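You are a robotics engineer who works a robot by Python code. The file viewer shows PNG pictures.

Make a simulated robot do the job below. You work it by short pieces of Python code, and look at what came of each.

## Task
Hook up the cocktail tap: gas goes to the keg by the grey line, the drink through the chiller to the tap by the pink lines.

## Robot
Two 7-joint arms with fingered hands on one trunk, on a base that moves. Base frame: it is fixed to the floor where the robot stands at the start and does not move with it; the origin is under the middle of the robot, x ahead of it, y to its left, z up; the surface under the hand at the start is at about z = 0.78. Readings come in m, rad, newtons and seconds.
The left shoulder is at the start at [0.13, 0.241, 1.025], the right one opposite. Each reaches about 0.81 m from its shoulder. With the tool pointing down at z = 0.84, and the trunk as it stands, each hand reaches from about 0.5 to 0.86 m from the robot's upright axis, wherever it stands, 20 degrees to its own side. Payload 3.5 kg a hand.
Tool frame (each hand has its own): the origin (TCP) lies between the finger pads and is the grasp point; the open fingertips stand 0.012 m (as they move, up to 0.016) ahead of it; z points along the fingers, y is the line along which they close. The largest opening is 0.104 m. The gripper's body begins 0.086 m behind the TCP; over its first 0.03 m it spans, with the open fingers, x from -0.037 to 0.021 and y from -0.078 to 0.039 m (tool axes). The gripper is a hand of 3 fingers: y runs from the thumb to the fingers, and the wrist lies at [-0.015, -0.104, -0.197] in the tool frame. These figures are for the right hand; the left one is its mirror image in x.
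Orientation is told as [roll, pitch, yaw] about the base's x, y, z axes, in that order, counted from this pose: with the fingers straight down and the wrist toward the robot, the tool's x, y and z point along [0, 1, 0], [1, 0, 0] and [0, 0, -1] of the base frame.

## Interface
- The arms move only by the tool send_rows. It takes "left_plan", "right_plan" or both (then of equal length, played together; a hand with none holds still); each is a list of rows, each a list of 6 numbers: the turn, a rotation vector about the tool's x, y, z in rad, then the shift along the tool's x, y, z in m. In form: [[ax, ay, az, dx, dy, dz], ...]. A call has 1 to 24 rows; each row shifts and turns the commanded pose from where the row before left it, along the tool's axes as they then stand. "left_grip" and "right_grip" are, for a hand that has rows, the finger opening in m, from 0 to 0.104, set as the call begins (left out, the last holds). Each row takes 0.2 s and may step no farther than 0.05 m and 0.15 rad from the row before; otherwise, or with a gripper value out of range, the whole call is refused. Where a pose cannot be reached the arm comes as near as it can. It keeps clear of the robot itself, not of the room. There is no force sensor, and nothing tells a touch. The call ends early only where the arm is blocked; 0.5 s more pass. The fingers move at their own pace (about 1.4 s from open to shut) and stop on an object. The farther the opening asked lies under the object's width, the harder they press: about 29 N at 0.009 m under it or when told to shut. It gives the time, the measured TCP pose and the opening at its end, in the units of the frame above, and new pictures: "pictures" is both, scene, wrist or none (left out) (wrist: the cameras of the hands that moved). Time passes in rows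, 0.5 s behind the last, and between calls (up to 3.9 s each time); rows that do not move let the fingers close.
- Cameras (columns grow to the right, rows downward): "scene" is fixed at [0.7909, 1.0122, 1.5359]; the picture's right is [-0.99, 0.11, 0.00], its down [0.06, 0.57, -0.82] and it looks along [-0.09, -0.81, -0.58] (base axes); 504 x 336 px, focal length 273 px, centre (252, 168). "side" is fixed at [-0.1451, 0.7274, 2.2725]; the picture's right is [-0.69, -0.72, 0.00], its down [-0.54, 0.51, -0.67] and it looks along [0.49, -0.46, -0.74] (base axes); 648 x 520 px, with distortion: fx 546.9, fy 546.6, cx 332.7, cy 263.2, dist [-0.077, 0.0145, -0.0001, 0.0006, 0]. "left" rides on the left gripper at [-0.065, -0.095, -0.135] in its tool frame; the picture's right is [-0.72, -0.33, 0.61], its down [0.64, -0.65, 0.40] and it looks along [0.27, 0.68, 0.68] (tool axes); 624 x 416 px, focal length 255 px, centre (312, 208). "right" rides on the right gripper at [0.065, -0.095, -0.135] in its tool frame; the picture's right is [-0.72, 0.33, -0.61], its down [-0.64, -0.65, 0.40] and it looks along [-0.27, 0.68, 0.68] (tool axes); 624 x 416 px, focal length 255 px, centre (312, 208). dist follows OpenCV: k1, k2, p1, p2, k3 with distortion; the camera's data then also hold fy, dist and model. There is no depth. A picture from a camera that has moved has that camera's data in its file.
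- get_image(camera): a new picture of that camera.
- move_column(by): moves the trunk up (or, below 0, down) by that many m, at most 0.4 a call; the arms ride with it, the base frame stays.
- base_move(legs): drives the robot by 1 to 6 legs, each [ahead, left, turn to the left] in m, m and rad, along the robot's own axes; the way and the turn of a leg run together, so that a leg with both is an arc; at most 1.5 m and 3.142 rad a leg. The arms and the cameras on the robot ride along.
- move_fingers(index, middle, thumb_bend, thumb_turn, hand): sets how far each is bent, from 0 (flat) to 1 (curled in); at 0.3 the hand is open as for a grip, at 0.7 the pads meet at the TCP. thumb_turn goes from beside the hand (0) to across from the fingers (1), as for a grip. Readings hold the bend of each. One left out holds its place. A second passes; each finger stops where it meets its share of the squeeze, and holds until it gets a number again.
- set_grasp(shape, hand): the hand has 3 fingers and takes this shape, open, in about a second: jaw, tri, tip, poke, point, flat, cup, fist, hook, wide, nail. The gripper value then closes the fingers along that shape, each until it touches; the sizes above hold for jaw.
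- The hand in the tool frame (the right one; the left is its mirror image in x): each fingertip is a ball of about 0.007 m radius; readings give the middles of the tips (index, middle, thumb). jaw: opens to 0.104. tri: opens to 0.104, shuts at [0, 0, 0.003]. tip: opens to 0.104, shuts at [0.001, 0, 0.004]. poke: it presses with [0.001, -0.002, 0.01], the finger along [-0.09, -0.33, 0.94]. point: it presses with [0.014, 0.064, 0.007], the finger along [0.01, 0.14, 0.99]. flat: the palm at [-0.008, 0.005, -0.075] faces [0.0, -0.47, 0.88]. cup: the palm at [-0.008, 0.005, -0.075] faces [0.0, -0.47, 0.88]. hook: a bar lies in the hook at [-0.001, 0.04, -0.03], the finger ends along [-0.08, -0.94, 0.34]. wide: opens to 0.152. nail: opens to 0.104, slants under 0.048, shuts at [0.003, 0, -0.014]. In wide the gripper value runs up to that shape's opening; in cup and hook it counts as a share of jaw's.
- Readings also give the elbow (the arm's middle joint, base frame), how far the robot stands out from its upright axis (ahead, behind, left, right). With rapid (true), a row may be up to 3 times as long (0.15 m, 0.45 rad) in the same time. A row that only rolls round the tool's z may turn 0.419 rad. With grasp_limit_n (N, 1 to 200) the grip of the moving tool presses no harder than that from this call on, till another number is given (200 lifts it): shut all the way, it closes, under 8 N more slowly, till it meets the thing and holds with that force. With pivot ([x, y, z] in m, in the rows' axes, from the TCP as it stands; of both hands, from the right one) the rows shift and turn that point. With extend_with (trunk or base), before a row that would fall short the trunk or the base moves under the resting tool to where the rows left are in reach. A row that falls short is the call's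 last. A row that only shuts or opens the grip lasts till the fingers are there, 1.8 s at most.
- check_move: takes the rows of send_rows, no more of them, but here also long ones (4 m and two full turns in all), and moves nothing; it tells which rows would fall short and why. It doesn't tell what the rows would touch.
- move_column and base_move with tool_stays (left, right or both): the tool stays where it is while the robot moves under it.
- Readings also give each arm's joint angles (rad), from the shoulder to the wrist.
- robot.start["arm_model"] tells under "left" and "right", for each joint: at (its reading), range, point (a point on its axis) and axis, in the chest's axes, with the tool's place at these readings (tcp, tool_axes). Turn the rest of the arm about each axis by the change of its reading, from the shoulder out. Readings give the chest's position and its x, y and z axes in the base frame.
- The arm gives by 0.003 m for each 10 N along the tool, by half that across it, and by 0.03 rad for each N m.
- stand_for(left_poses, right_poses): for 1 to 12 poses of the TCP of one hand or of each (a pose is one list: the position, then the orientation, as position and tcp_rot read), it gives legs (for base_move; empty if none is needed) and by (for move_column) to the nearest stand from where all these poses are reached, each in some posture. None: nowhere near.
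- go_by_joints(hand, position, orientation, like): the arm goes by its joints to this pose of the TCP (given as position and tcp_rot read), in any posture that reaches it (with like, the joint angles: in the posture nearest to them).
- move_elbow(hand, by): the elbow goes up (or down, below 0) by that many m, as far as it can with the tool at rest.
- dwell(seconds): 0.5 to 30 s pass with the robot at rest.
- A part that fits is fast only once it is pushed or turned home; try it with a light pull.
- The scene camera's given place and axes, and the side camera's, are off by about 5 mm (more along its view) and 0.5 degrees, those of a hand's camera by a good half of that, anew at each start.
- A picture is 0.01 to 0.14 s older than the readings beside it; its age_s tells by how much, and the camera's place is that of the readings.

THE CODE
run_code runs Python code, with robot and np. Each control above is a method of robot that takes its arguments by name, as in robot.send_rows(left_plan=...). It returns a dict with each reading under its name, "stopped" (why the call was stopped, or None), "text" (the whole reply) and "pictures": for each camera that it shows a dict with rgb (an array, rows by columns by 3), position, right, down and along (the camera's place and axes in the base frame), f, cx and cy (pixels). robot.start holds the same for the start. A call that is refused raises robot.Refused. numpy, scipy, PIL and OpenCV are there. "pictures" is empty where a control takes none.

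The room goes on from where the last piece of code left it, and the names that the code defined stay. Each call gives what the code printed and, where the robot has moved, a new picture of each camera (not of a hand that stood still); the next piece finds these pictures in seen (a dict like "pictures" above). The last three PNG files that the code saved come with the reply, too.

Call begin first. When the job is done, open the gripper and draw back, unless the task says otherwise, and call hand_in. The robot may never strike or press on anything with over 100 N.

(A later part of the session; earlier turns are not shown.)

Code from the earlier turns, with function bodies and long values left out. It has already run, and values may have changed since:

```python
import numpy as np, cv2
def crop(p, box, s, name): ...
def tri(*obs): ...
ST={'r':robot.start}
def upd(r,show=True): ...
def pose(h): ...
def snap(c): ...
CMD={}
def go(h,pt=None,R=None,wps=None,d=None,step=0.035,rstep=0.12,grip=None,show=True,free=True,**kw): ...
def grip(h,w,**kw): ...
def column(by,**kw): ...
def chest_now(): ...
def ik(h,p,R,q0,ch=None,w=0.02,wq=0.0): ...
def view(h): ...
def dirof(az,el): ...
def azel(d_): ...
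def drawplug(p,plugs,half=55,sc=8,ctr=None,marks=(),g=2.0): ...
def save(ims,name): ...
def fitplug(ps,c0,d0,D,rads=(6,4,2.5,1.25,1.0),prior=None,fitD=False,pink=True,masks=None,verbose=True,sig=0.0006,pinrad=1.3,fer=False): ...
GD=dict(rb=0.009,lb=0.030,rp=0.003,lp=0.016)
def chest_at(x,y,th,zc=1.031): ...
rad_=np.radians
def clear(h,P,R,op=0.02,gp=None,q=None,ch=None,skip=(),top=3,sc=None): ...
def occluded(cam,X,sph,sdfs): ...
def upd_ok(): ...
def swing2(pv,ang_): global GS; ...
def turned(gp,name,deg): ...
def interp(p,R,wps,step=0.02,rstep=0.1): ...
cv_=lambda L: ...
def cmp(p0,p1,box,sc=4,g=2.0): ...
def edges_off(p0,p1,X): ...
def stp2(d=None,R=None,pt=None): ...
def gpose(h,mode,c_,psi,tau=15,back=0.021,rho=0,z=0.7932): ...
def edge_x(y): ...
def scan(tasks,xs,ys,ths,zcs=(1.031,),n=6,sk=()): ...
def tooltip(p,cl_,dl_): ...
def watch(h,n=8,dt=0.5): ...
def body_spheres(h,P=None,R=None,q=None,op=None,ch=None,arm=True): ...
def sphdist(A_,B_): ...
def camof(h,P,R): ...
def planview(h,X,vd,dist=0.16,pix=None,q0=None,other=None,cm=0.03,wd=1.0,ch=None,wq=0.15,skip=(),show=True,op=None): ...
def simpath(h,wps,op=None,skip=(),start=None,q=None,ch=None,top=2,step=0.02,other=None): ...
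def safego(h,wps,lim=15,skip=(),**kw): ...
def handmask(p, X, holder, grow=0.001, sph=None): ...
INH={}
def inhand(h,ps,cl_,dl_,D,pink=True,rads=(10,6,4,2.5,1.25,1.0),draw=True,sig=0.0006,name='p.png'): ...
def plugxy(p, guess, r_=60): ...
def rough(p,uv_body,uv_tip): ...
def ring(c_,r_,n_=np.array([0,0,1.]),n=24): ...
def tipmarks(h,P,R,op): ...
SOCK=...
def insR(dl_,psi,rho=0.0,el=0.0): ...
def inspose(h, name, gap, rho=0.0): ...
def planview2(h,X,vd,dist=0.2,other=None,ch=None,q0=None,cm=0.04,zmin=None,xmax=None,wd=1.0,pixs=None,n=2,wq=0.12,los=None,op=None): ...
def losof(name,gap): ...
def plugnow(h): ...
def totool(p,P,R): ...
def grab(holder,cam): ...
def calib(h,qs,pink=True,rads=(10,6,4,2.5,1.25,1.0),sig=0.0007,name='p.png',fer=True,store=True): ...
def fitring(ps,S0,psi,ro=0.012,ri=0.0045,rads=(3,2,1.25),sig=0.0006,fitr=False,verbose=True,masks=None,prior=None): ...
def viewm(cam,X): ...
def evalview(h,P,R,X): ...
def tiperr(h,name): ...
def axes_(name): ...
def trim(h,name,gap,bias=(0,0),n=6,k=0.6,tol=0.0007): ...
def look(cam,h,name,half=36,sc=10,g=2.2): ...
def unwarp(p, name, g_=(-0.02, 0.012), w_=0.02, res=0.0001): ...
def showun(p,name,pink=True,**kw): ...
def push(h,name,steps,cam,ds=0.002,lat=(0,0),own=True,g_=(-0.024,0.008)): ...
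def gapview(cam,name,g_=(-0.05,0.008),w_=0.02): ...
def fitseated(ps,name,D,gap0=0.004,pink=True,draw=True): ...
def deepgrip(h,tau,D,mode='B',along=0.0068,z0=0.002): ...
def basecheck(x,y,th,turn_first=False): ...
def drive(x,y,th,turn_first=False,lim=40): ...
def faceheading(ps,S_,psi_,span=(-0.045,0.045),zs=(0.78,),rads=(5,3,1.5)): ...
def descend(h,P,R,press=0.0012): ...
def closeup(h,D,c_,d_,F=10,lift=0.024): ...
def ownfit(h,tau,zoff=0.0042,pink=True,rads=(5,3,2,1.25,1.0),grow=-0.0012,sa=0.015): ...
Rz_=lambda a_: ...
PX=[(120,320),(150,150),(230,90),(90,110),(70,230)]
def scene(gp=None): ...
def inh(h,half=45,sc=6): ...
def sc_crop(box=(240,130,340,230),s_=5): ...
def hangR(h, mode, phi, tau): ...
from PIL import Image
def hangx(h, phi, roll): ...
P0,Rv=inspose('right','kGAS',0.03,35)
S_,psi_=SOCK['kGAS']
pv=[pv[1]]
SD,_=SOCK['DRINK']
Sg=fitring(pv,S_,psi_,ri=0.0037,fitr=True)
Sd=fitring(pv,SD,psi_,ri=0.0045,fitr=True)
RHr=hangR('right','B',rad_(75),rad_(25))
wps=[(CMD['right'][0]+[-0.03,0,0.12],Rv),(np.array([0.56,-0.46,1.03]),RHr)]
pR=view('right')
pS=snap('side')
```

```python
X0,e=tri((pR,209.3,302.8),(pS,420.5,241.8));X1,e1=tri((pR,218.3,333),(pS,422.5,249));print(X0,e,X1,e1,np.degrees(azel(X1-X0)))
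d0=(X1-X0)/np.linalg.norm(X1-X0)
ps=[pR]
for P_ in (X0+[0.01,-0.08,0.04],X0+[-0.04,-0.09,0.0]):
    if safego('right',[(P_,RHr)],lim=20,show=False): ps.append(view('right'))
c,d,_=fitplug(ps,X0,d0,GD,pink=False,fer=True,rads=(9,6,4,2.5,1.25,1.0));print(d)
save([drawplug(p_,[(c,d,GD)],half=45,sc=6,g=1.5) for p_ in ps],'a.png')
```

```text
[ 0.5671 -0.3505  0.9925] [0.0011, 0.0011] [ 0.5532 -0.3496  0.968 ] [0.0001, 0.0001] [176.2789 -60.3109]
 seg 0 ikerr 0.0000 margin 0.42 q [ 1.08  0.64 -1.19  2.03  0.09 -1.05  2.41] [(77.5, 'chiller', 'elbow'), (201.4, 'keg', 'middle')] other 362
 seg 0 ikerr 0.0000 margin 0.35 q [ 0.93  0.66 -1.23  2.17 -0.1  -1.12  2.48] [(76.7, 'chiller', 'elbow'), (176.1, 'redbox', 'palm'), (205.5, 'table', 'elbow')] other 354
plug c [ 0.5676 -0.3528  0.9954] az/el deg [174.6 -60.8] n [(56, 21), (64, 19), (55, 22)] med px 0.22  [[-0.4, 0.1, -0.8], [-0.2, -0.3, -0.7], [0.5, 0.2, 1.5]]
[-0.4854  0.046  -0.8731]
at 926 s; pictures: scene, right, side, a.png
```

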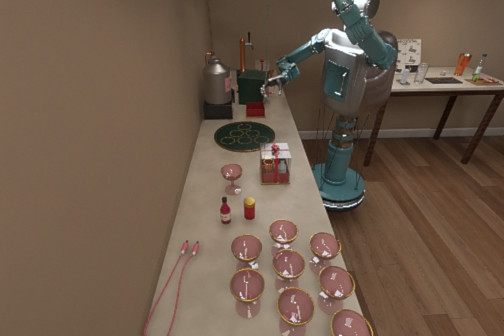

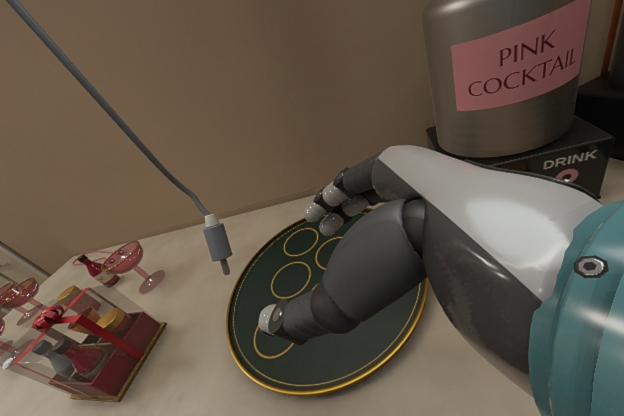

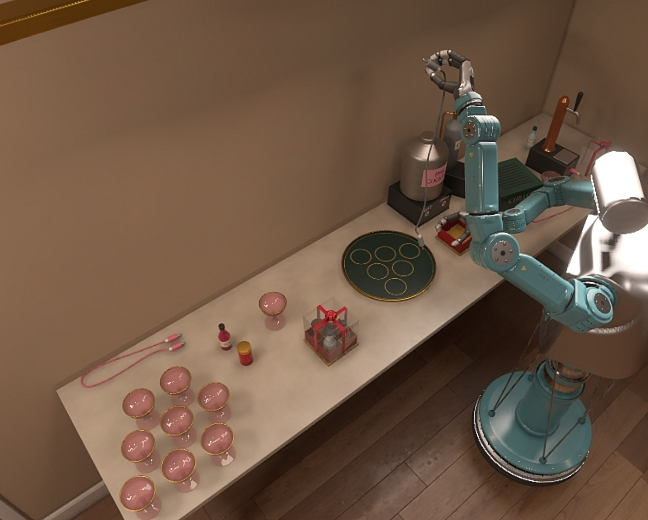

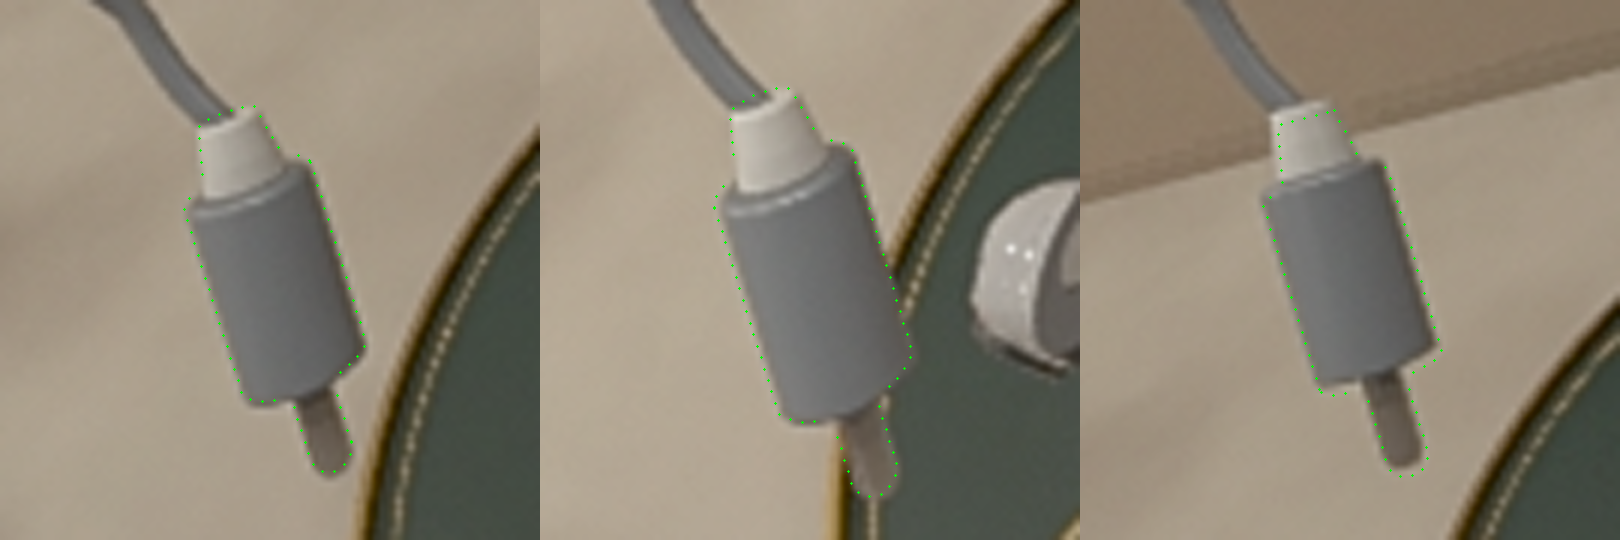

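```python
def axisR(dl_,d_,app):
    def B(x_,z_):
        x_=x_/np.linalg.norm(x_);z_=z_-x_*(x_@z_);z_/=np.linalg.norm(z_);return np.c_[x_,np.cross(z_,x_),z_]
    return B(d_,np.array(app,float))@B(dl_,np.array([0,0,1.])).T
deepgrip('right',12,GD,'B',along=0.0038,z0=0.001);cl_,dl_,_=INH['right'];print(cl_,dl_)
for phi in (70,80,90,100,110):
    Rg=axisR(dl_,d,dirof(rad_(phi),0));Pg=c-Rg@cl_
    print(phi,np.round(Rg[:,2],2));simpath('right',[(Pg-0.06*Rg[:,2],Rg),(Pg,Rg)],op=0.05)
```

```text
[-0.0037  0.      0.0018] [-0.9781  0.      0.2079]
70 [ 0.18  0.94 -0.29]
 seg 0 ikerr 0.0000 margin 0.37 q [ 0.99  0.53 -1.04  2.01  0.34 -1.14  2.62] [(77.9, 'chiller', 'elbow'), (178.1, 'redbox', 'palm'), (184.1, 'table', 'elbow')] other 358
 seg 1 ikerr 0.0000 margin 0.39 q [ 1.    0.35 -1.07  1.8   0.26 -1.11  2.6 ] [(78.9, 'chiller', 'elbow'), (168.8, 'tray', 'middle'), (180.0, 'table', 'elbow')] other 350
80 [ 0.05  0.98 -0.21]
 seg 0 ikerr 0.0000 margin 0.38 q [ 1.01  0.63 -1.08  1.93  0.47 -0.85  2.54] [(77.0, 'chiller', 'elbow'), (176.5, 'redbox', 'palm')] other 364
 seg 1 ikerr 0.0000 margin 0.46 q [ 1.02  0.43 -1.09  1.76  0.39 -0.87  2.53] [(78.0, 'chiller', 'elbow'), (167.6, 'tray', 'middle')] other 370
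90 [-0.08  0.99 -0.14]
 seg 0 ikerr 0.0001 margin 0.38 q [ 1.09  0.69 -1.19  1.81  0.66 -0.55  2.41] [(77.2, 'chiller', 'elbow'), (169.3, 'redbox', 'palm')] other 367
 seg 1 ikerr 0.0000 margin 0.57 q [ 1.08  0.49 -1.18  1.69  0.56 -0.61  2.43] [(76.7, 'chiller', 'elbow'), (165.5, 'tray', 'middle')] other 371
100 [-0.21  0.98 -0.07]
 seg 0 ikerr 0.0005 margin 0.39 q [ 1.36  0.72 -1.57  1.65  0.93 -0.16  2.32] [(78.1, 'chiller', 'elbow'), (160.1, 'redbox', 'flange')] other 371
 seg 1 ikerr 0.0001 margin 0.65 q [ 1.24  0.55 -1.41  1.58  0.79 -0.29  2.35] [(83.9, 'chiller', 'elbow'), (161.6, 'redbox', 'flange'), (163.5, 'tray', 'middle')] other 371
110 [-0.34  0.94  0.  ]
 seg 0 ikerr 0.0004 margin 0.35 q [ 1.6   0.62 -1.98  1.44  0.77  0.28  2.65] [(78.5, 'chiller', 'elbow'), (141.3, 'keg', 'wrist'), (149.6, 'redbox', 'flange')] other 371
 seg 1 ikerr 0.0000 margin 0.38 q [ 1.51  0.51 -1.84  1.43  0.81  0.13  2.56] [(94.1, 'chiller', 'forearm'), (148.4, 'redbox', 'flange')] other 371
at 926 s; pictures: none, as the robot has not moved
```

```python
Rg=axisR(dl_,d,dirof(rad_(88),0));Pg=c-Rg@cl_
go('right',Pg-0.07*Rg[:,2]+0.02*Rg[:,1],Rg,show=False,grip=0.05);p1=view('right')
go('right',Pg-0.03*Rg[:,2],Rg,show=False,step=0.015);p2=view('right')
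go('right',Pg,Rg,step=0.01);upd(robot.dwell(seconds=0.6),False);p3=view('right')
ms=[handmask(p_,c,'right',grow=0.0) for p_ in (p1,p2,p3)]
c2,d2,_=fitplug([p1,p2,p3],c,d,GD,pink=False,fer=True,masks=ms)
print('in tool',np.round(p3['R'].T@(c2+fitplug.off[-1]-p3['P'])*1000,1),np.round(p3['R'].T@d2,3),'want',np.round(cl_*1000,1),dl_)
save([drawplug(p_,[(c2+o_,d2,GD)],half=45,sc=6,g=1.5) for p_,o_ in zip((p1,p2,p3),fitplug.off)],'a.png');cc2=c2+fitplug.off[-1]
```

```text
right at [ 0.5716 -0.3537  0.9984] [1.389, 0.508, -0.033] meas-cmd mm [ 2.1  0.3 -0.5] rot [-0.001 -0.001  0.003] open 0.0498 bend [0.51, 0.51, 0.51, 1.0] elb [0.3993, -0.8144, 1.0512] q [1.103, 0.497, -1.211, 1.696, 0.517, -0.628, 2.503] t 930.2
plug c [ 0.5663 -0.3525  0.9966] az/el deg [182.  -57.8] n [(23, 0), (37, 0), (54, 0)] med px 0.17  [[-0.1, 0.3, 1.1], [-0.1, -0.2, -0.4], [0.2, -0.0, -0.6]]
in tool [-3.3 -3.4  2.2] [-0.988 -0.053  0.145] want [-3.7  0.   1.8] [-0.9781  0.      0.2079]
at 931 s; pictures: scene, right, side, a.png
```

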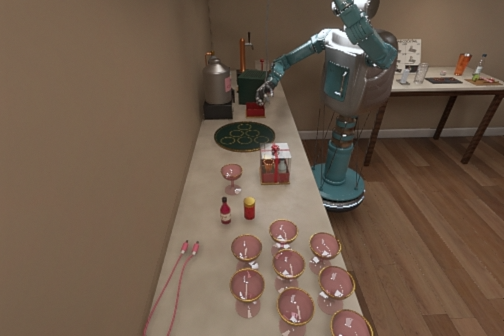

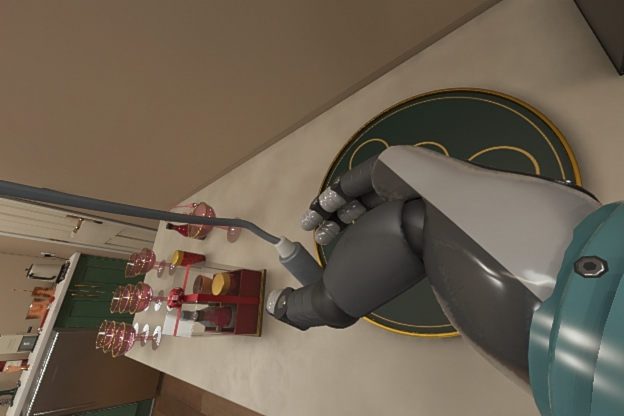

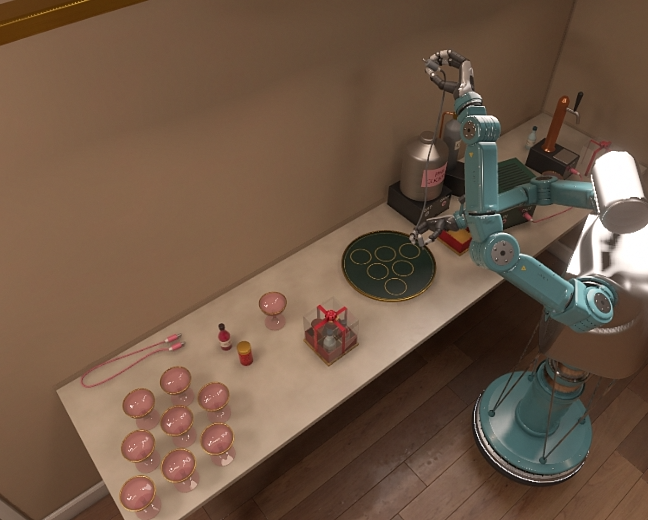

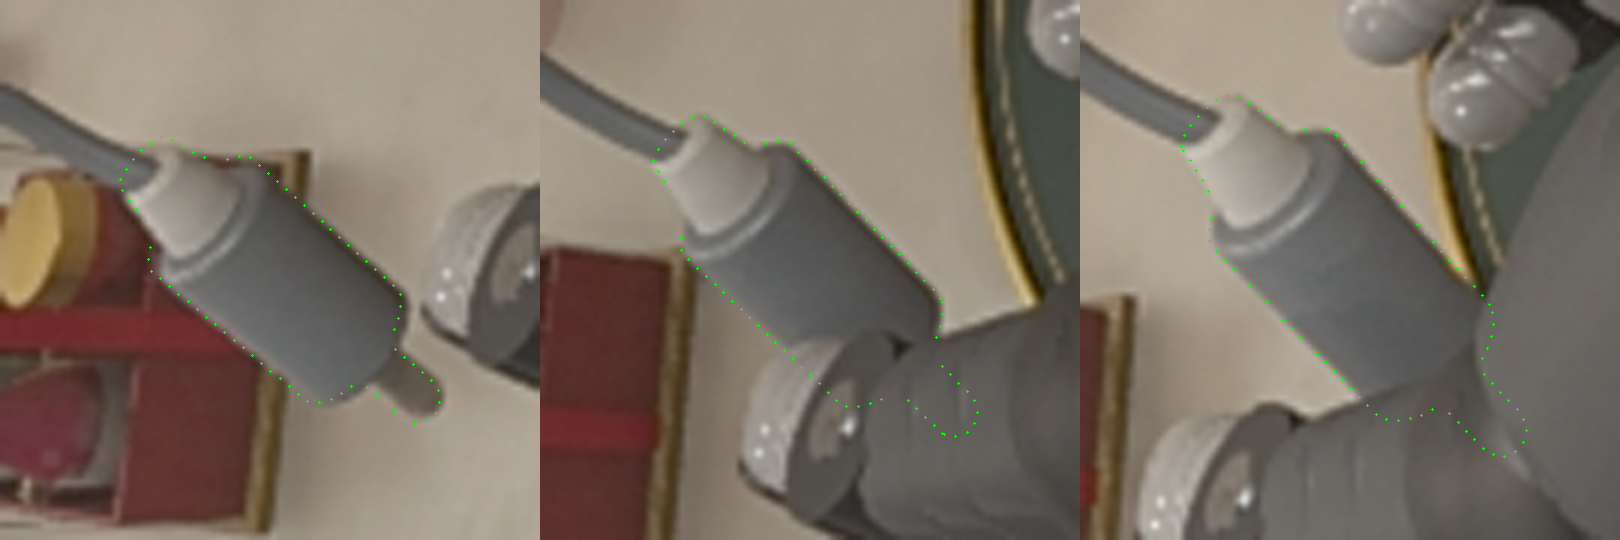

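```python
c2,d2,_=fitplug(ps+[p1,p2,p3],c,d,GD,pink=False,fer=True,masks=[None]*4+ms[1:],sig=0.001)
cc2=c2+fitplug.off[-1]
print('in tool',np.round(p3['R'].T@(cc2-p3['P'])*1000,1),np.round(p3['R'].T@d2,3),'want',np.round(cl_*1000,1),dl_)
save([drawplug(p_,[(c2+o_,d2,GD)],half=45,sc=6,g=1.5) for p_,o_ in zip((p1,p2,p3),fitplug.off[3:])],'a.png')
```

```text
plug c [ 0.567  -0.3524  0.9956] az/el deg [174.9 -60.7] n [(58, 21), (63, 20), (55, 23), (52, 15), (38, 0), (55, 0)] med px 0.18  [[0.2, -0.3, -1.0], [0.4, -0.8, -0.8], [1.0, -0.4, 1.3], [-1.6, -0.0, 0.6], [0.1, 1.1, -0.3], [-0.1, 0.4, 0.1]]
in tool [-3.2 -3.   2.7] [-0.978 -0.002  0.208] want [-3.7  0.   1.8] [-0.9781  0.      0.2079]
at 931 s; pictures: a.png
```

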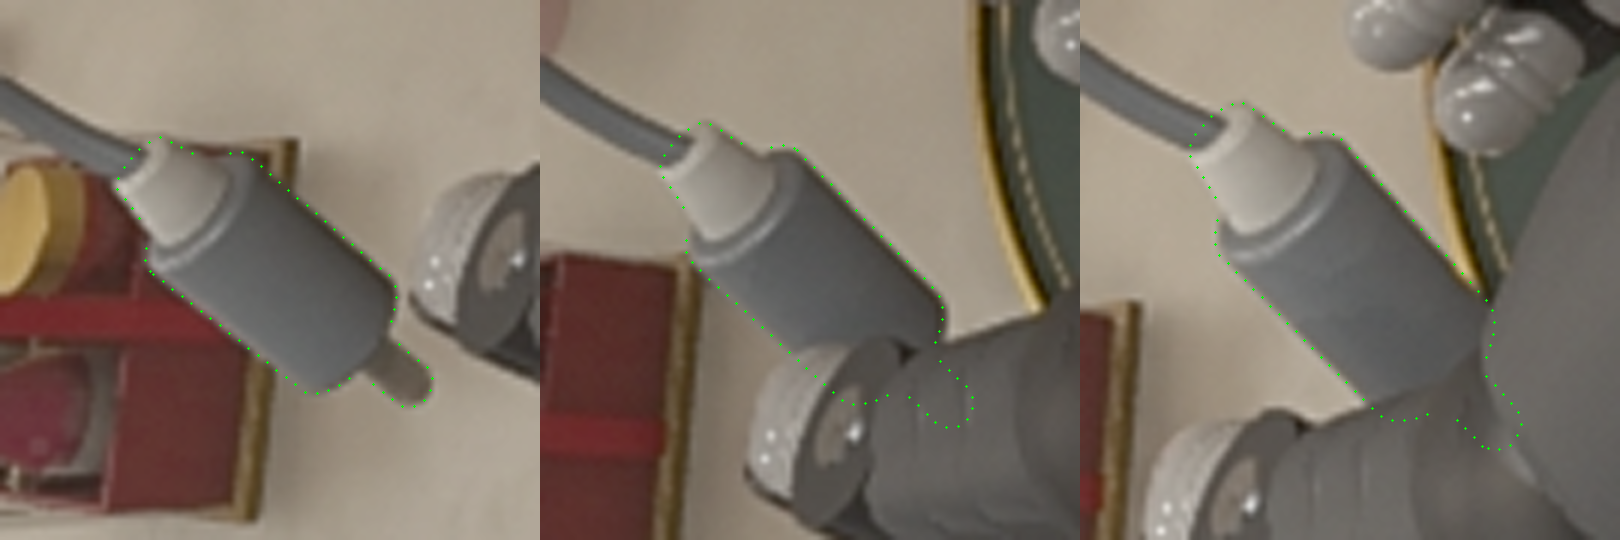

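```python
e_=p3['R']@(p3['R'].T@(cc2-p3['P'])-cl_+[0,0.0005,0])
go('right',d=e_,show=False,free=False,grip=0.028);upd(robot.dwell(seconds=0.6),False)
p4=view('right');c4,d4,_=fitplug([p4],cc2,d2,GD,pink=False,fer=True,masks=[handmask(p4,cc2,'right',grow=0.0)],prior=lambda c_,d_:np.r_[(c_-cc2)/0.0012,(d_-d2)/0.02])
ci=p4['R'].T@(c4-p4['P']);print(np.round(ci*1000,1))
grip('right',0.0,grasp_limit_n=12);upd(robot.dwell(seconds=0.6),False)
INH['right']=(np.array([ci[0],-0.001,ci[2]]),dl_,GD)
zo=ci@np.array([np.sin(rad_(12)),0,np.cos(rad_(12))])
im=ownfit('right',12,zoff=zo,pink=False,sa=0.04)
save([drawplug(p4,[(c4,d4,GD)],half=45,sc=8,g=1.5),im],'a.png');print(ST['r']['right_fingertips'],ST['r']['right_opening'])
```

```text
plug c [ 0.5678 -0.3514  0.9956] az/el deg [174.7 -60.6] n [(43, 0)] med px 0.19  
[-3.3  0.4  1.9]
right at [ 0.5696 -0.3531  0.9991] [1.389, 0.508, -0.033] meas-cmd mm [ 1.4 -0.3 -1.2] rot [-0.001 -0.     0.002] open 0.009 bend [0.68, 0.67, 0.66, 1.0] elb [0.3979, -0.8151, 1.0543] q [1.098, 0.496, -1.208, 1.707, 0.508, -0.639, 2.508] t 933.4
  tips [[0.0059, 0.0097, 0.0039], [-0.0115, 0.0113, 0.0049], [0.0003, -0.0146, 0.0035]]
plug c [-0.0047 -0.0063  0.0022] az/el deg [209.1  10.9] n [(1, 0)] med px 0.21  
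in hand c [-4.7 -6.3  2.2] d [-0.858 -0.477  0.189] tip [-31.3 -21.1   8.1]
[[0.0055, 0.005, 0.0033], [-0.0107, 0.0064, 0.0014], [-0.0002, -0.006, 0.0012]] 0.0056
at 934 s; pictures: scene, right, side, a.png
```

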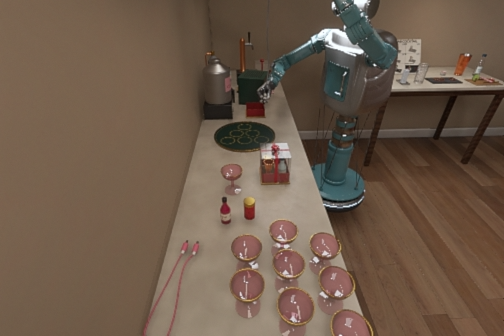

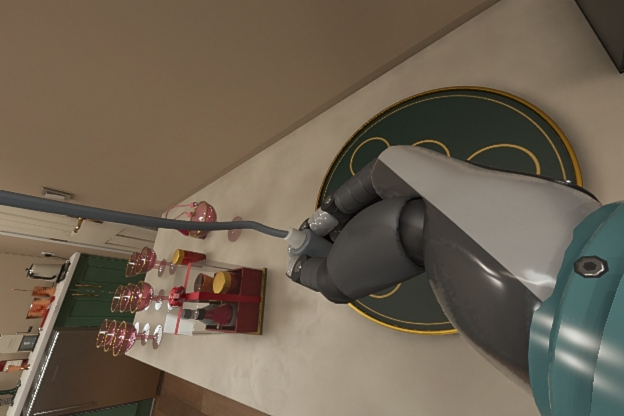

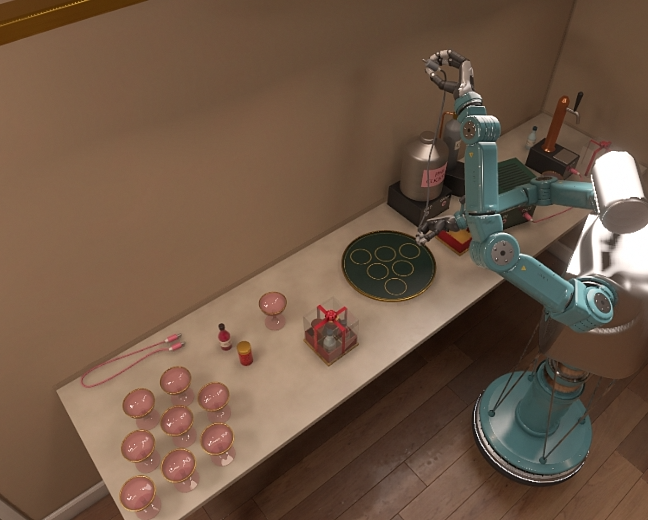

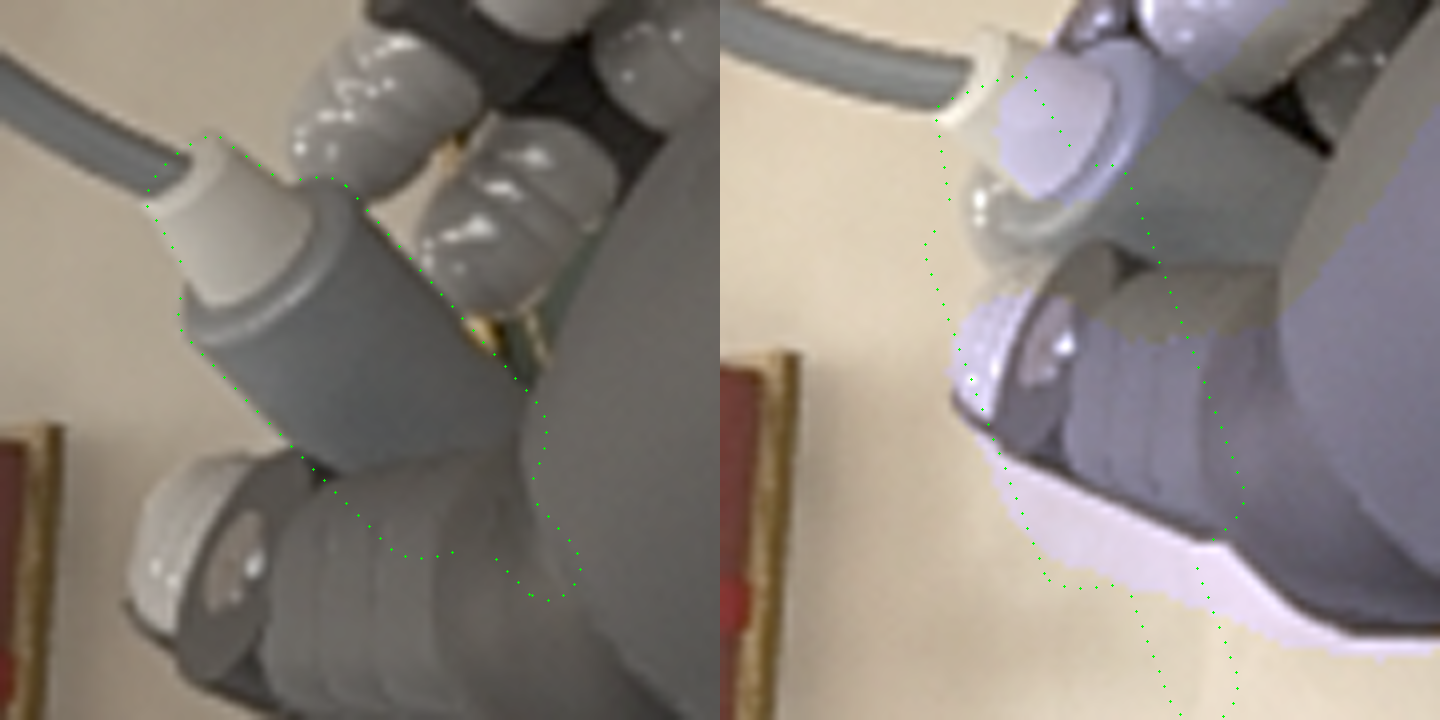

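```python
grip('right',0.055);go('right',d=-0.05*Rg[:,2],step=0.012,show=False);upd(robot.dwell(seconds=20),False)
ps=[view('right')]
for dv in ([0.0,0.03,-0.05],[-0.025,0.015,-0.045]):
    go('right',Pg+Rg@np.array(dv),Rg,show=False);upd(robot.dwell(seconds=0.5),False);ps.append(view('right'))
c,d,_=fitplug(ps,c2,d2,GD,pink=False,fer=True,rads=(9,6,4,2.5,1.25,1.0),sig=0.001);print(d)
save([drawplug(p_,[(c+o_,d,GD)],half=45,sc=6,g=1.5) for p_,o_ in zip(ps,fitplug.off)],'a.png');print(ST['r']['left_opening'])
```

```text
right at [ 0.5696 -0.3531  0.9991] [1.389, 0.508, -0.033] meas-cmd mm [ 1.4 -0.3 -1.2] rot [-0.001 -0.     0.002] open 0.0536 bend [0.49, 0.49, 0.5, 1.0] elb [0.3979, -0.8151, 1.0543] q [1.098, 0.496, -1.208, 1.707, 0.508, -0.639, 2.508] t 936.0
  tips [[0.0063, 0.0341, 0.0051], [-0.0114, 0.0348, 0.0049], [0.0002, -0.0346, 0.0031]]
plug c [ 0.5659 -0.3542  0.9972] az/el deg [173.2 -61.1] n [(51, 3), (60, 17), (69, 20)] med px 0.15  [[0.1, 0.4, -0.1], [0.2, -0.7, 0.3], [-0.3, 0.3, -0.1]]
[-0.4799  0.0569 -0.8755]
0.0128
at 960 s; pictures: scene, right, side, a.png
```

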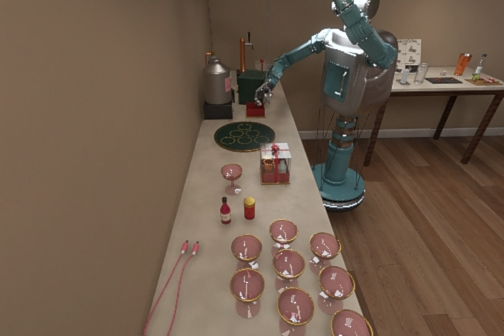

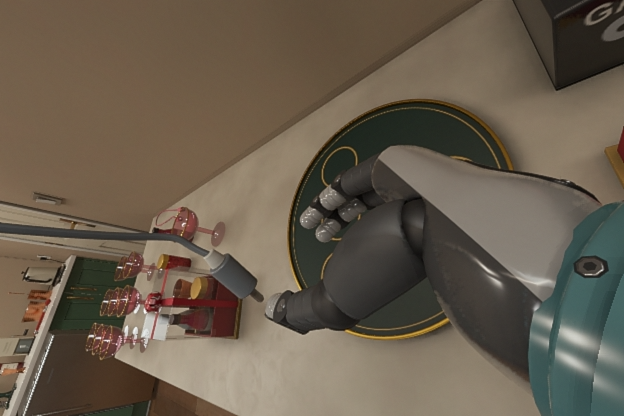

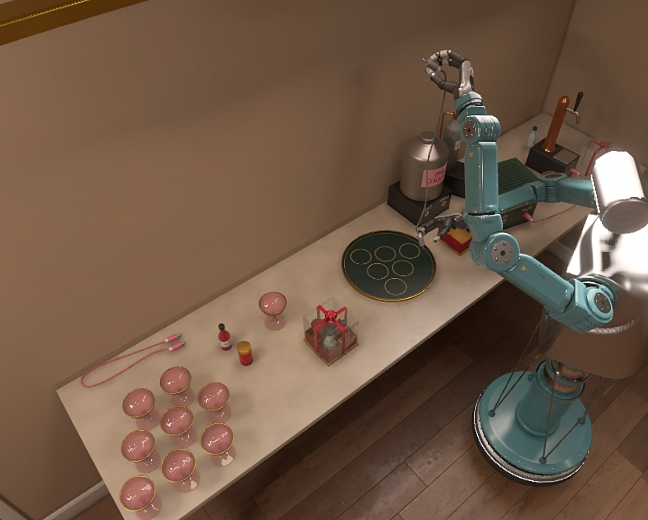

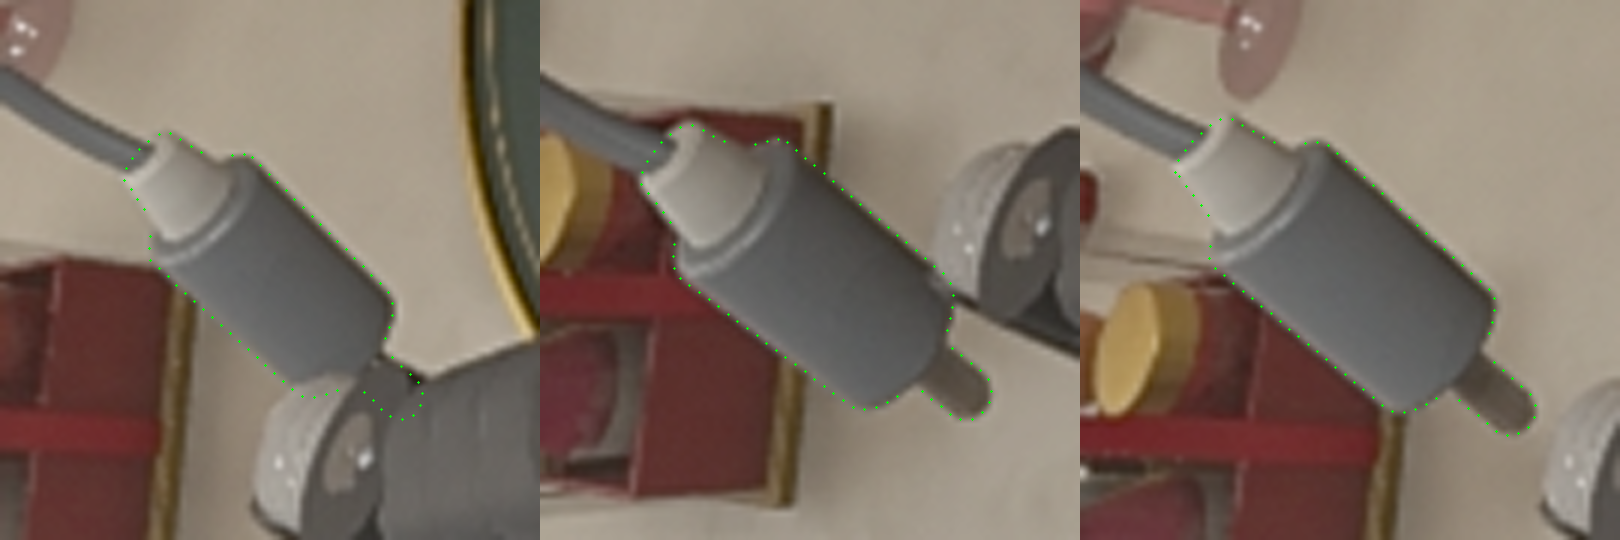

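```python
def airgrasp(h,c,d,D,tau,app,z0=0.0032,along=0.0038,F=10,pink=False,op=0.05):
    deepgrip(h,tau,D,'B',along=along,z0=z0);cl_,dl_,_=INH[h]
    Rg=axisR(dl_,d,app);Pg=c-Rg@cl_
    go(h,Pg-0.035*Rg[:,2],Rg,show=False,grip=op);go(h,Pg,Rg,step=0.01,show=False)
    cc=c
    for k in range(2):
        upd(robot.dwell(seconds=0.5),False);p4=view(h)
        cc,d4,_=fitplug([p4],cc,d,D,pink=pink,fer=True,masks=[handmask(p4,cc,h,grow=0.0)],prior=lambda c_,d_:np.r_[(c_-c)/0.0012,(d_-d)/0.02],verbose=False)
        ci=p4['R'].T@(cc-p4['P']);print('in tool',np.round(ci*1000,1),'want',np.round(cl_*1000,1))
        if k==0: go(h,d=p4['R']@(ci-cl_+[0,0.0005,0]),show=False,free=False,grip=0.027)
    if abs(ci[2]-cl_[2])>0.0006:
        go(h,d=p4['R']@np.array([0,0,ci[2]-cl_[2]]),show=False,free=False);P_,R_=pose(h);ci=R_.T@(cc-P_);print('in tool',np.round(ci*1000,1))
    grip(h,0.0,grasp_limit_n=F);upd(robot.dwell(seconds=0.6),False)
    INH[h]=(np.array([ci[0],-0.001,ci[2]]),dl_,D);sg=np.sign(dl_[0])
    im=ownfit(h,tau,zoff=ci@np.array([-sg*np.sin(rad_(tau)),0,np.cos(rad_(tau))]),pink=pink,sa=0.04)
    save([drawplug(p4,[(cc,d4,D)],half=45,sc=8,g=1.5),im],'a.png');print(ST['r'][h+'_fingertips'],ST['r'][h+'_opening'])
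airgrasp('right',c,d,GD,6,dirof(rad_(88),0))
```

```text
in tool [-3.6  1.4  4.7] want [-3.8  0.   3.6]
in tool [-4.1 -1.4  3.2] want [-3.8  0.   3.6]
right at [ 0.5692 -0.3572  1.0004] [1.501, 0.509, -0.033] meas-cmd mm [ 0.2 -1.   0.1] rot [-0.004  0.004  0.004] open 0.015 bend [0.66, 0.66, 0.63, 1.0] elb [0.3807, -0.8182, 1.0245] q [0.972, 0.476, -1.108, 1.73, 0.351, -0.607, 2.59] t 965.2
  tips [[0.0059, 0.0122, 0.004], [-0.0102, 0.0123, 0.0031], [0.0002, -0.0167, 0.0027]]
plug c [-0.0035 -0.0001  0.0029] az/el deg [180.7   5.3] n [(36, 0)] med px 0.15  
in hand c [-3.5 -0.1  2.9] d [-0.996 -0.013  0.093] tip [-34.4  -0.4   5.7]
[[0.0059, 0.0108, 0.004], [-0.0113, 0.0141, 0.0041], [-0.0001, -0.0162, 0.0031]] 0.0138
at 966 s; pictures: scene, right, side, a.png
```

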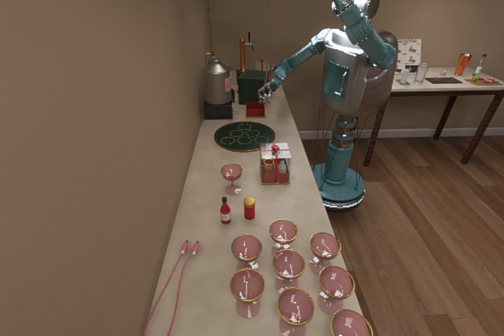

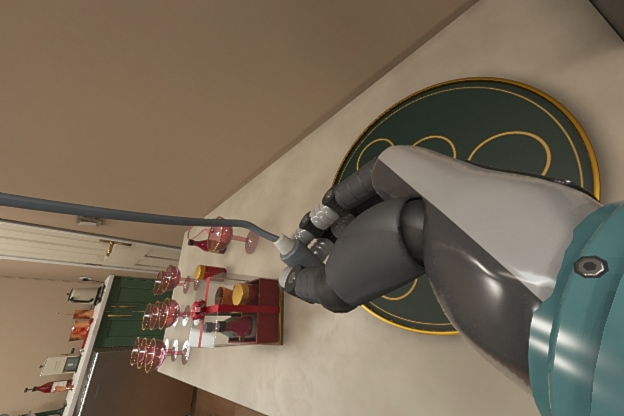

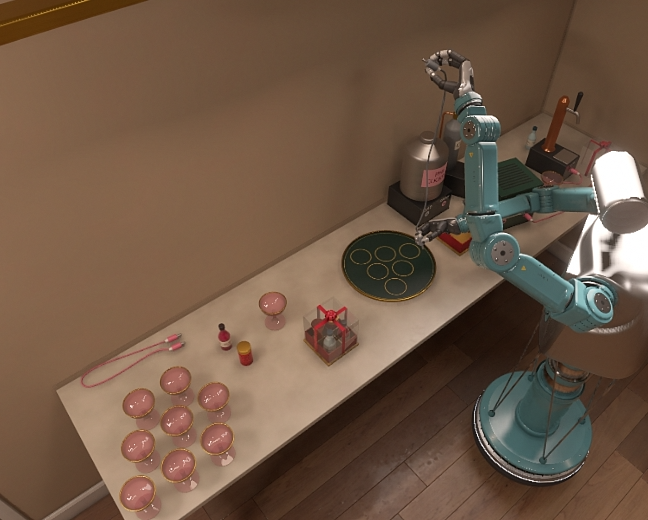

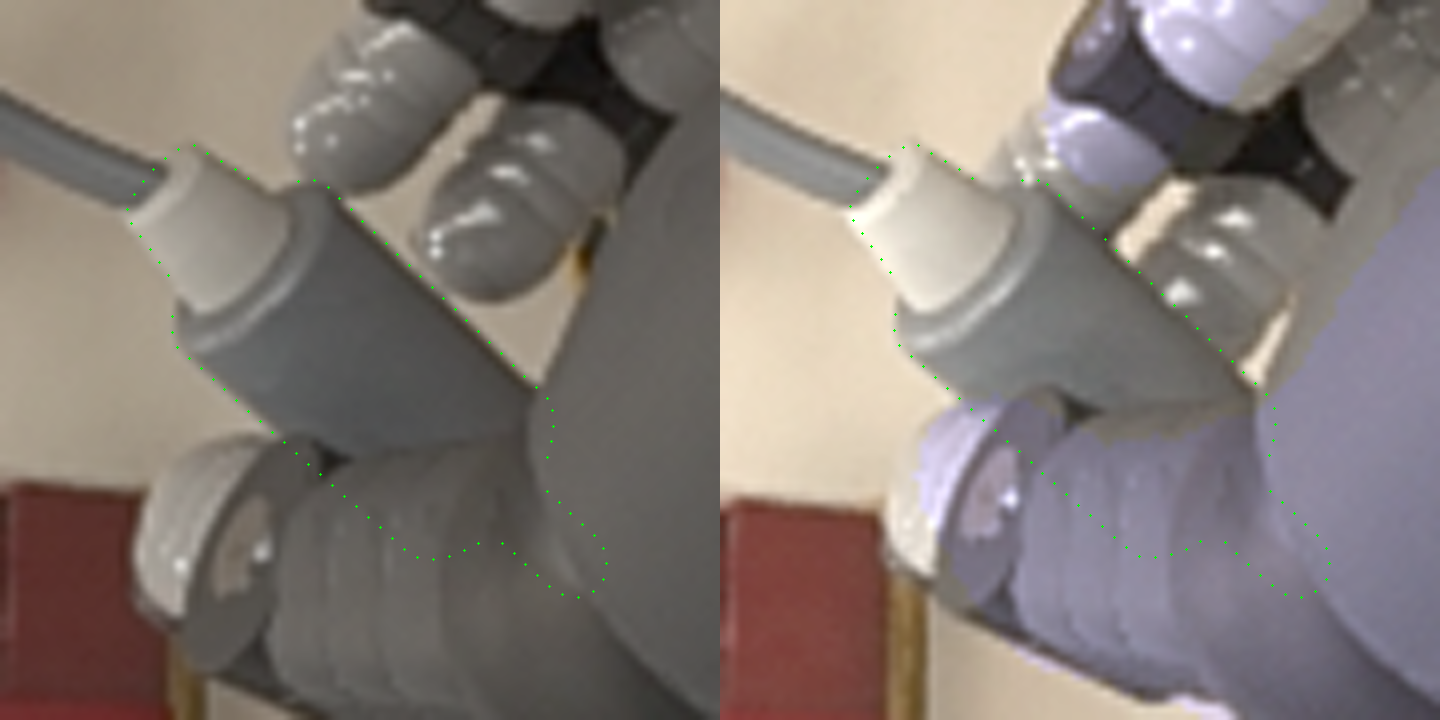

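```python
print(PX)
for rho in (30,38,45,52):
    P,R=inspose('right','kGAS',-0.012,rho);print(rho,clear('right',P,R,0.014,top=3))
P,R=inspose('right','kGAS',-0.012,45)
o=scan([('right',P,R,np.array([1.4,0.5,-1.5,1.0,1.3,-1.3,-0.9]))],(0.02,0.08),(-0.55,-0.5),(0.28,0.4,0.5),(1.1,1.15,1.2),n=12)
```

```text
[(120, 320), (150, 150), (230, 90), (90, 110), (70, 230)]
30 [(0.0, 'keg', 'wrist'), (4.9, 'kegstand', 'middle'), (34.6, 'table', 'index')]
38 [(4.9, 'kegstand', 'middle'), (16.9, 'keg', 'wrist'), (33.1, 'table', 'index')]
45 [(4.9, 'kegstand', 'middle'), (30.9, 'table', 'middle'), (32.8, 'keg', 'thumb')]
52 [(4.9, 'kegstand', 'middle'), (27.6, 'table', 'middle'), (34.2, 'keg', 'thumb')]
(0.63, (0.02, -0.5, 0.5, 1.2), [[1.36, 0.62, -1.4, 0.75, 1.26, -1.38, -0.91]])
(0.62, (0.08, -0.5, 0.5, 1.2), [[1.36, 0.83, -1.52, 1.24, 1.28, -1.39, -0.61]])
(0.61, (0.08, -0.55, 0.5, 1.2), [[1.39, 0.69, -1.54, 1.14, 1.29, -1.4, -0.57]])
(0.61, (0.08, -0.5, 0.4, 1.2), [[1.39, 0.64, -1.53, 1.09, 1.28, -1.4, -0.68]])
(0.6, (0.08, -0.55, 0.4, 1.2), [[1.41, 0.49, -1.53, 0.96, 1.28, -1.41, -0.66]])
(0.6, (0.08, -0.5, 0.28, 1.2), [[1.4, 0.39, -1.5, 0.83, 1.25, -1.4, -0.8]])
(0.59, (0.08, -0.55, 0.28, 1.2), [[1.4, 0.21, -1.45, 0.63, 1.2, -1.41, -0.83]])
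(0.56, (0.02, -0.5, 0.5, 1.15), [[1.54, 0.77, -1.54, 1.02, 1.36, -1.45, -0.79]])
(0.55, (0.02, -0.55, 0.5, 1.15), [[1.55, 0.63, -1.54, 0.9, 1.36, -1.46, -0.77]])
(0.55, (0.02, -0.5, 0.4, 1.15), [[1.55, 0.55, -1.52, 0.81, 1.33, -1.46, -0.88]])
(0.55, (0.08, -0.5, 0.28, 1.15), [[1.59, 0.51, -1.62, 1.09, 1.37, -1.46, -0.68]])
(0.55, (0.08, -0.5, 0.4, 1.15), [[1.58, 0.75, -1.62, 1.29, 1.37, -1.46, -0.59]])
at 966 s; pictures: none, as the robot has not moved
```

```python
chn=chest_at(0.07,-0.53,0.35,1.19)
S_,psi_=SOCK['kGAS']
P,R=inspose('right','kGAS',0.004,43)
qr,e_,_=ik('right',P,R,np.array([1.4,0.5,-1.5,1.0,1.3,-1.3,-0.9]),chn,w=0.02);print(qr,e_)
O_=body_spheres('right',P,R,qr,0.014,chn)
V={}
for el,daz in ((-15,10),(-25,10),(-40,6),(-55,4)):
    print('el',el);V[el]=planview2('left',S_-0.003*dirof(psi_,0),dirof(psi_-rad_(90-daz),rad_(el)),dist=0.24,other=O_,ch=chn,q0=np.array([1.3,0.7,-0.7,1.5,1.0,-1.3,0.3]),cm=0.035,wd=3,pixs=PX,los=losof('kGAS',0.004),n=2)
```

```text
[ 1.4358  0.5169 -1.5412  1.0337  1.3012 -1.4017 -0.6631] 6.485590557109899e-06
el -15
view left P [ 0.672 -0.497  0.981] rpy [ 2.16  0.58 -2.07] q [ 1.15 -0.25 -0.68  0.32  2.16 -1.26  2.06] pix [389.  93.] dist 0.325 az/el [-78. -17.] cost 3.20 occ [1 1 1] [(109.9, 'tray', 'camera'), (124.9, 'table', 'camera')] other 34
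view left P [ 0.621 -0.509  0.936] rpy [ 2.01  0.82 -2.41] q [ 1.19 -0.22 -0.88  0.31  2.07 -1.41  2.01] pix [461. 156.] dist 0.317 az/el [-77. -17.] cost 3.34 occ [1 1 1] [(79.8, 'tray', 'index'), (94.8, 'table', 'index')] other 62
el -25
view left P [ 0.621 -0.481  0.861] rpy [0.79 1.08 2.67] q [ 1.36 -0.24 -1.34  0.37  1.82 -1.32  2.15] pix [498. 314.] dist 0.315 az/el [-80. -26.] cost 2.83 occ [1 1 1] [(33.5, 'tray', 'index'), (48.5, 'table', 'index')] other 70
view left P [ 0.646 -0.53   0.981] rpy [ 2.32  0.9  -2.11] q [ 1.23 -0.22 -1.05  0.39  2.33 -1.24  1.87] pix [395.  93.] dist 0.313 az/el [-79. -26.] cost 2.88 occ [1 1 1] [(114.0, 'redbox', 'index'), (114.8, 'tray', 'index')] other 29
el -40
view left P [ 0.659 -0.461  0.867] rpy [-0.19  0.98  1.5 ] q [ 1.44 -0.29 -1.44  0.38  1.56 -1.18  1.9 ] pix [499. 323.] dist 0.312 az/el [-81. -40.] cost 2.95 occ [1 1 1] [(44.7, 'tray', 'middle'), (59.7, 'table', 'middle')] other 65
view left P [ 0.617 -0.536  0.952] rpy [1.35 1.22 3.05] q [ 1.43 -0.29 -1.26  0.36  2.01 -1.39  2.01] pix [462. 155.] dist 0.313 az/el [-80. -40.] cost 3.15 occ [1 1 1] [(105.4, 'redbox', 'index'), (114.5, 'tray', 'index')] other 51
el -55
view left P [ 0.678 -0.459  0.908] rpy [-0.33  0.69  1.25] q [ 1.55 -0.36 -1.49  0.4   1.38 -1.22  1.87] pix [498. 323.] dist 0.321 az/el [-79. -53.] cost 3.36 occ [1 1 1] [(90.8, 'tray', 'middle'), (105.8, 'table', 'middle')] other 66
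view left P [ 0.613 -0.546  0.965] rpy [0.5 1.2 2.1] q [ 1.56 -0.36 -1.42  0.39  1.94 -1.41  2.01] pix [460. 156.] dist 0.322 az/el [-77. -53.] cost 3.60 occ [1 1 1] [(116.0, 'redbox', 'middle'), (135.5, 'tray', 'middle')] other 37
at 966 s; pictures: none, as the robot has not moved
```

```python
def freemap(h,name,gap,rho,q0,ch,azs,els,dist=0.25):
    S_,psi_=SOCK[name];P,R=inspose(h,name,gap,rho);q,e_,_=ik(h,P,R,np.array(q0),ch,w=0.02);O_=body_spheres(h,P,R,q,0.014,ch);sc=scene();L=losof(name,gap)
    print('rho',rho,'gap',gap,'      ',' '.join('%4d'%a for a in azs))
    for el in els:
        print('el %4d'%el,' '*12,' '.join('%4s'%''.join('x' if o else '.' for o in occluded(S_-dist*dirof(psi_+rad_(a),rad_(el)),L,O_,[(v,-0.001) for v in sc.values()])) for a in azs))
for rho in(38,45):
  for gap in(0.004,0.012):
    freemap('right','kGAS',gap,rho,qr,chn,(-90,-86,-82,-75,-60,-45,-20,0,20,45,60,75,82,86),(-5,-15,-25,-40,-55,-70))
```

```text
rho 38 gap 0.004         -90  -86  -82  -75  -60  -45  -20    0   20   45   60   75   82   86
el   -5               ...  ...  ...  ..x  xxx  xxx  ...  ...  xxx  ...  xxx  xxx  ...  ...
el  -15               ...  ...  ..x  ..x  xxx  xxx  ...  ...  xxx  ...  ...  xxx  ...  ...
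el  -25               ...  ...  ..x  .xx  xxx  xx.  ...  ...  xxx  ...  ...  ...  ...  ...
el  -40               ...  ...  ..x  xxx  xxx  xx.  ...  xx.  xxx  ...  ...  ...  ...  ...
el  -55               ...  ...  ..x  xxx  xxx  xxx  xxx  xxx  ..x  ...  ...  ...  ...  ...
el  -70               ..x  ..x  xxx  xxx  xxx  xxx  xxx  ..x  ...  ...  ...  ...  ...  ...
rho 38 gap 0.012         -90  -86  -82  -75  -60  -45  -20    0   20   45   60   75   82   86
el   -5               ...  ...  ...  ..x  xxx  xxx  ...  ...  xxx  ...  xxx  xxx  ..x  ...
el  -15               ...  ...  ...  ..x  xxx  xxx  ...  ...  xxx  ...  ...  xxx  ..x  ...
el  -25               ...  ...  ...  ..x  xxx  xx.  ...  ...  xxx  ...  ...  ...  ...  ...
el  -40               ...  ...  ...  .xx  xxx  xxx  ...  xx.  .xx  ...  ...  ...  ...  ...
el  -55               ...  ...  ...  .xx  xxx  xxx  xxx  xxx  ..x  ...  ...  ...  ...  ...
el  -70               ...  ...  ..x  xxx  xxx  xxx  xxx  xxx  ...  ...  ...  ...  ...  ...
rho 45 gap 0.004         -90  -86  -82  -75  -60  -45  -20    0   20   45   60   75   82   86
el   -5               ...  ...  ..x  ..x  xxx  xxx  ...  ...  xxx  ...  xxx  xxx  ...  ...
el  -15               ...  ...  ..x  .xx  xxx  xx.  ...  ...  xxx  ...  ...  xxx  ...  ...
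el  -25               ...  ...  ..x  xxx  xxx  ...  ...  ...  xxx  ...  ...  ...  ...  ...
el  -40               ...  ...  ..x  xxx  xxx  xx.  ...  xxx  xxx  ...  ...  ...  ...  ...
el  -55               ...  ..x  ..x  xxx  xxx  xxx  xxx  xxx  ..x  ...  ...  ...  ...  ...
el  -70               xxx  xxx  xxx  xxx  xxx  xxx  xxx  ...  ...  ...  ...  ...  ...  ...
rho 45 gap 0.012         -90  -86  -82  -75  -60  -45  -20    0   20   45   60   75   82   86
el   -5               ...  ...  ...  ..x  xx.  xxx  ...  ...  .xx  ...  xxx  xxx  ..x  ...
el  -15               ...  ...  ...  ..x  xxx  xx.  ...  ...  xxx  ...  ...  xxx  ..x  ...
el  -25               ...  ...  ...  .xx  xxx  x..  ...  x..  .xx  ...  ...  ...  ...  ...
el  -40               ...  ...  ..x  .xx  xxx  xx.  ...  xxx  .xx  ...  ...  ...  ...  ...
el  -55               ...  ...  ..x  .xx  xxx  xxx  xxx  .xx  ..x  ...  ...  ...  ...  ...
el  -70               ...  xxx  xxx  xxx  xxx  xxx  ...  ...  ...  ...  ...  ...  ...  ...
at 966 s; pictures: none, as the robot has not moved
```

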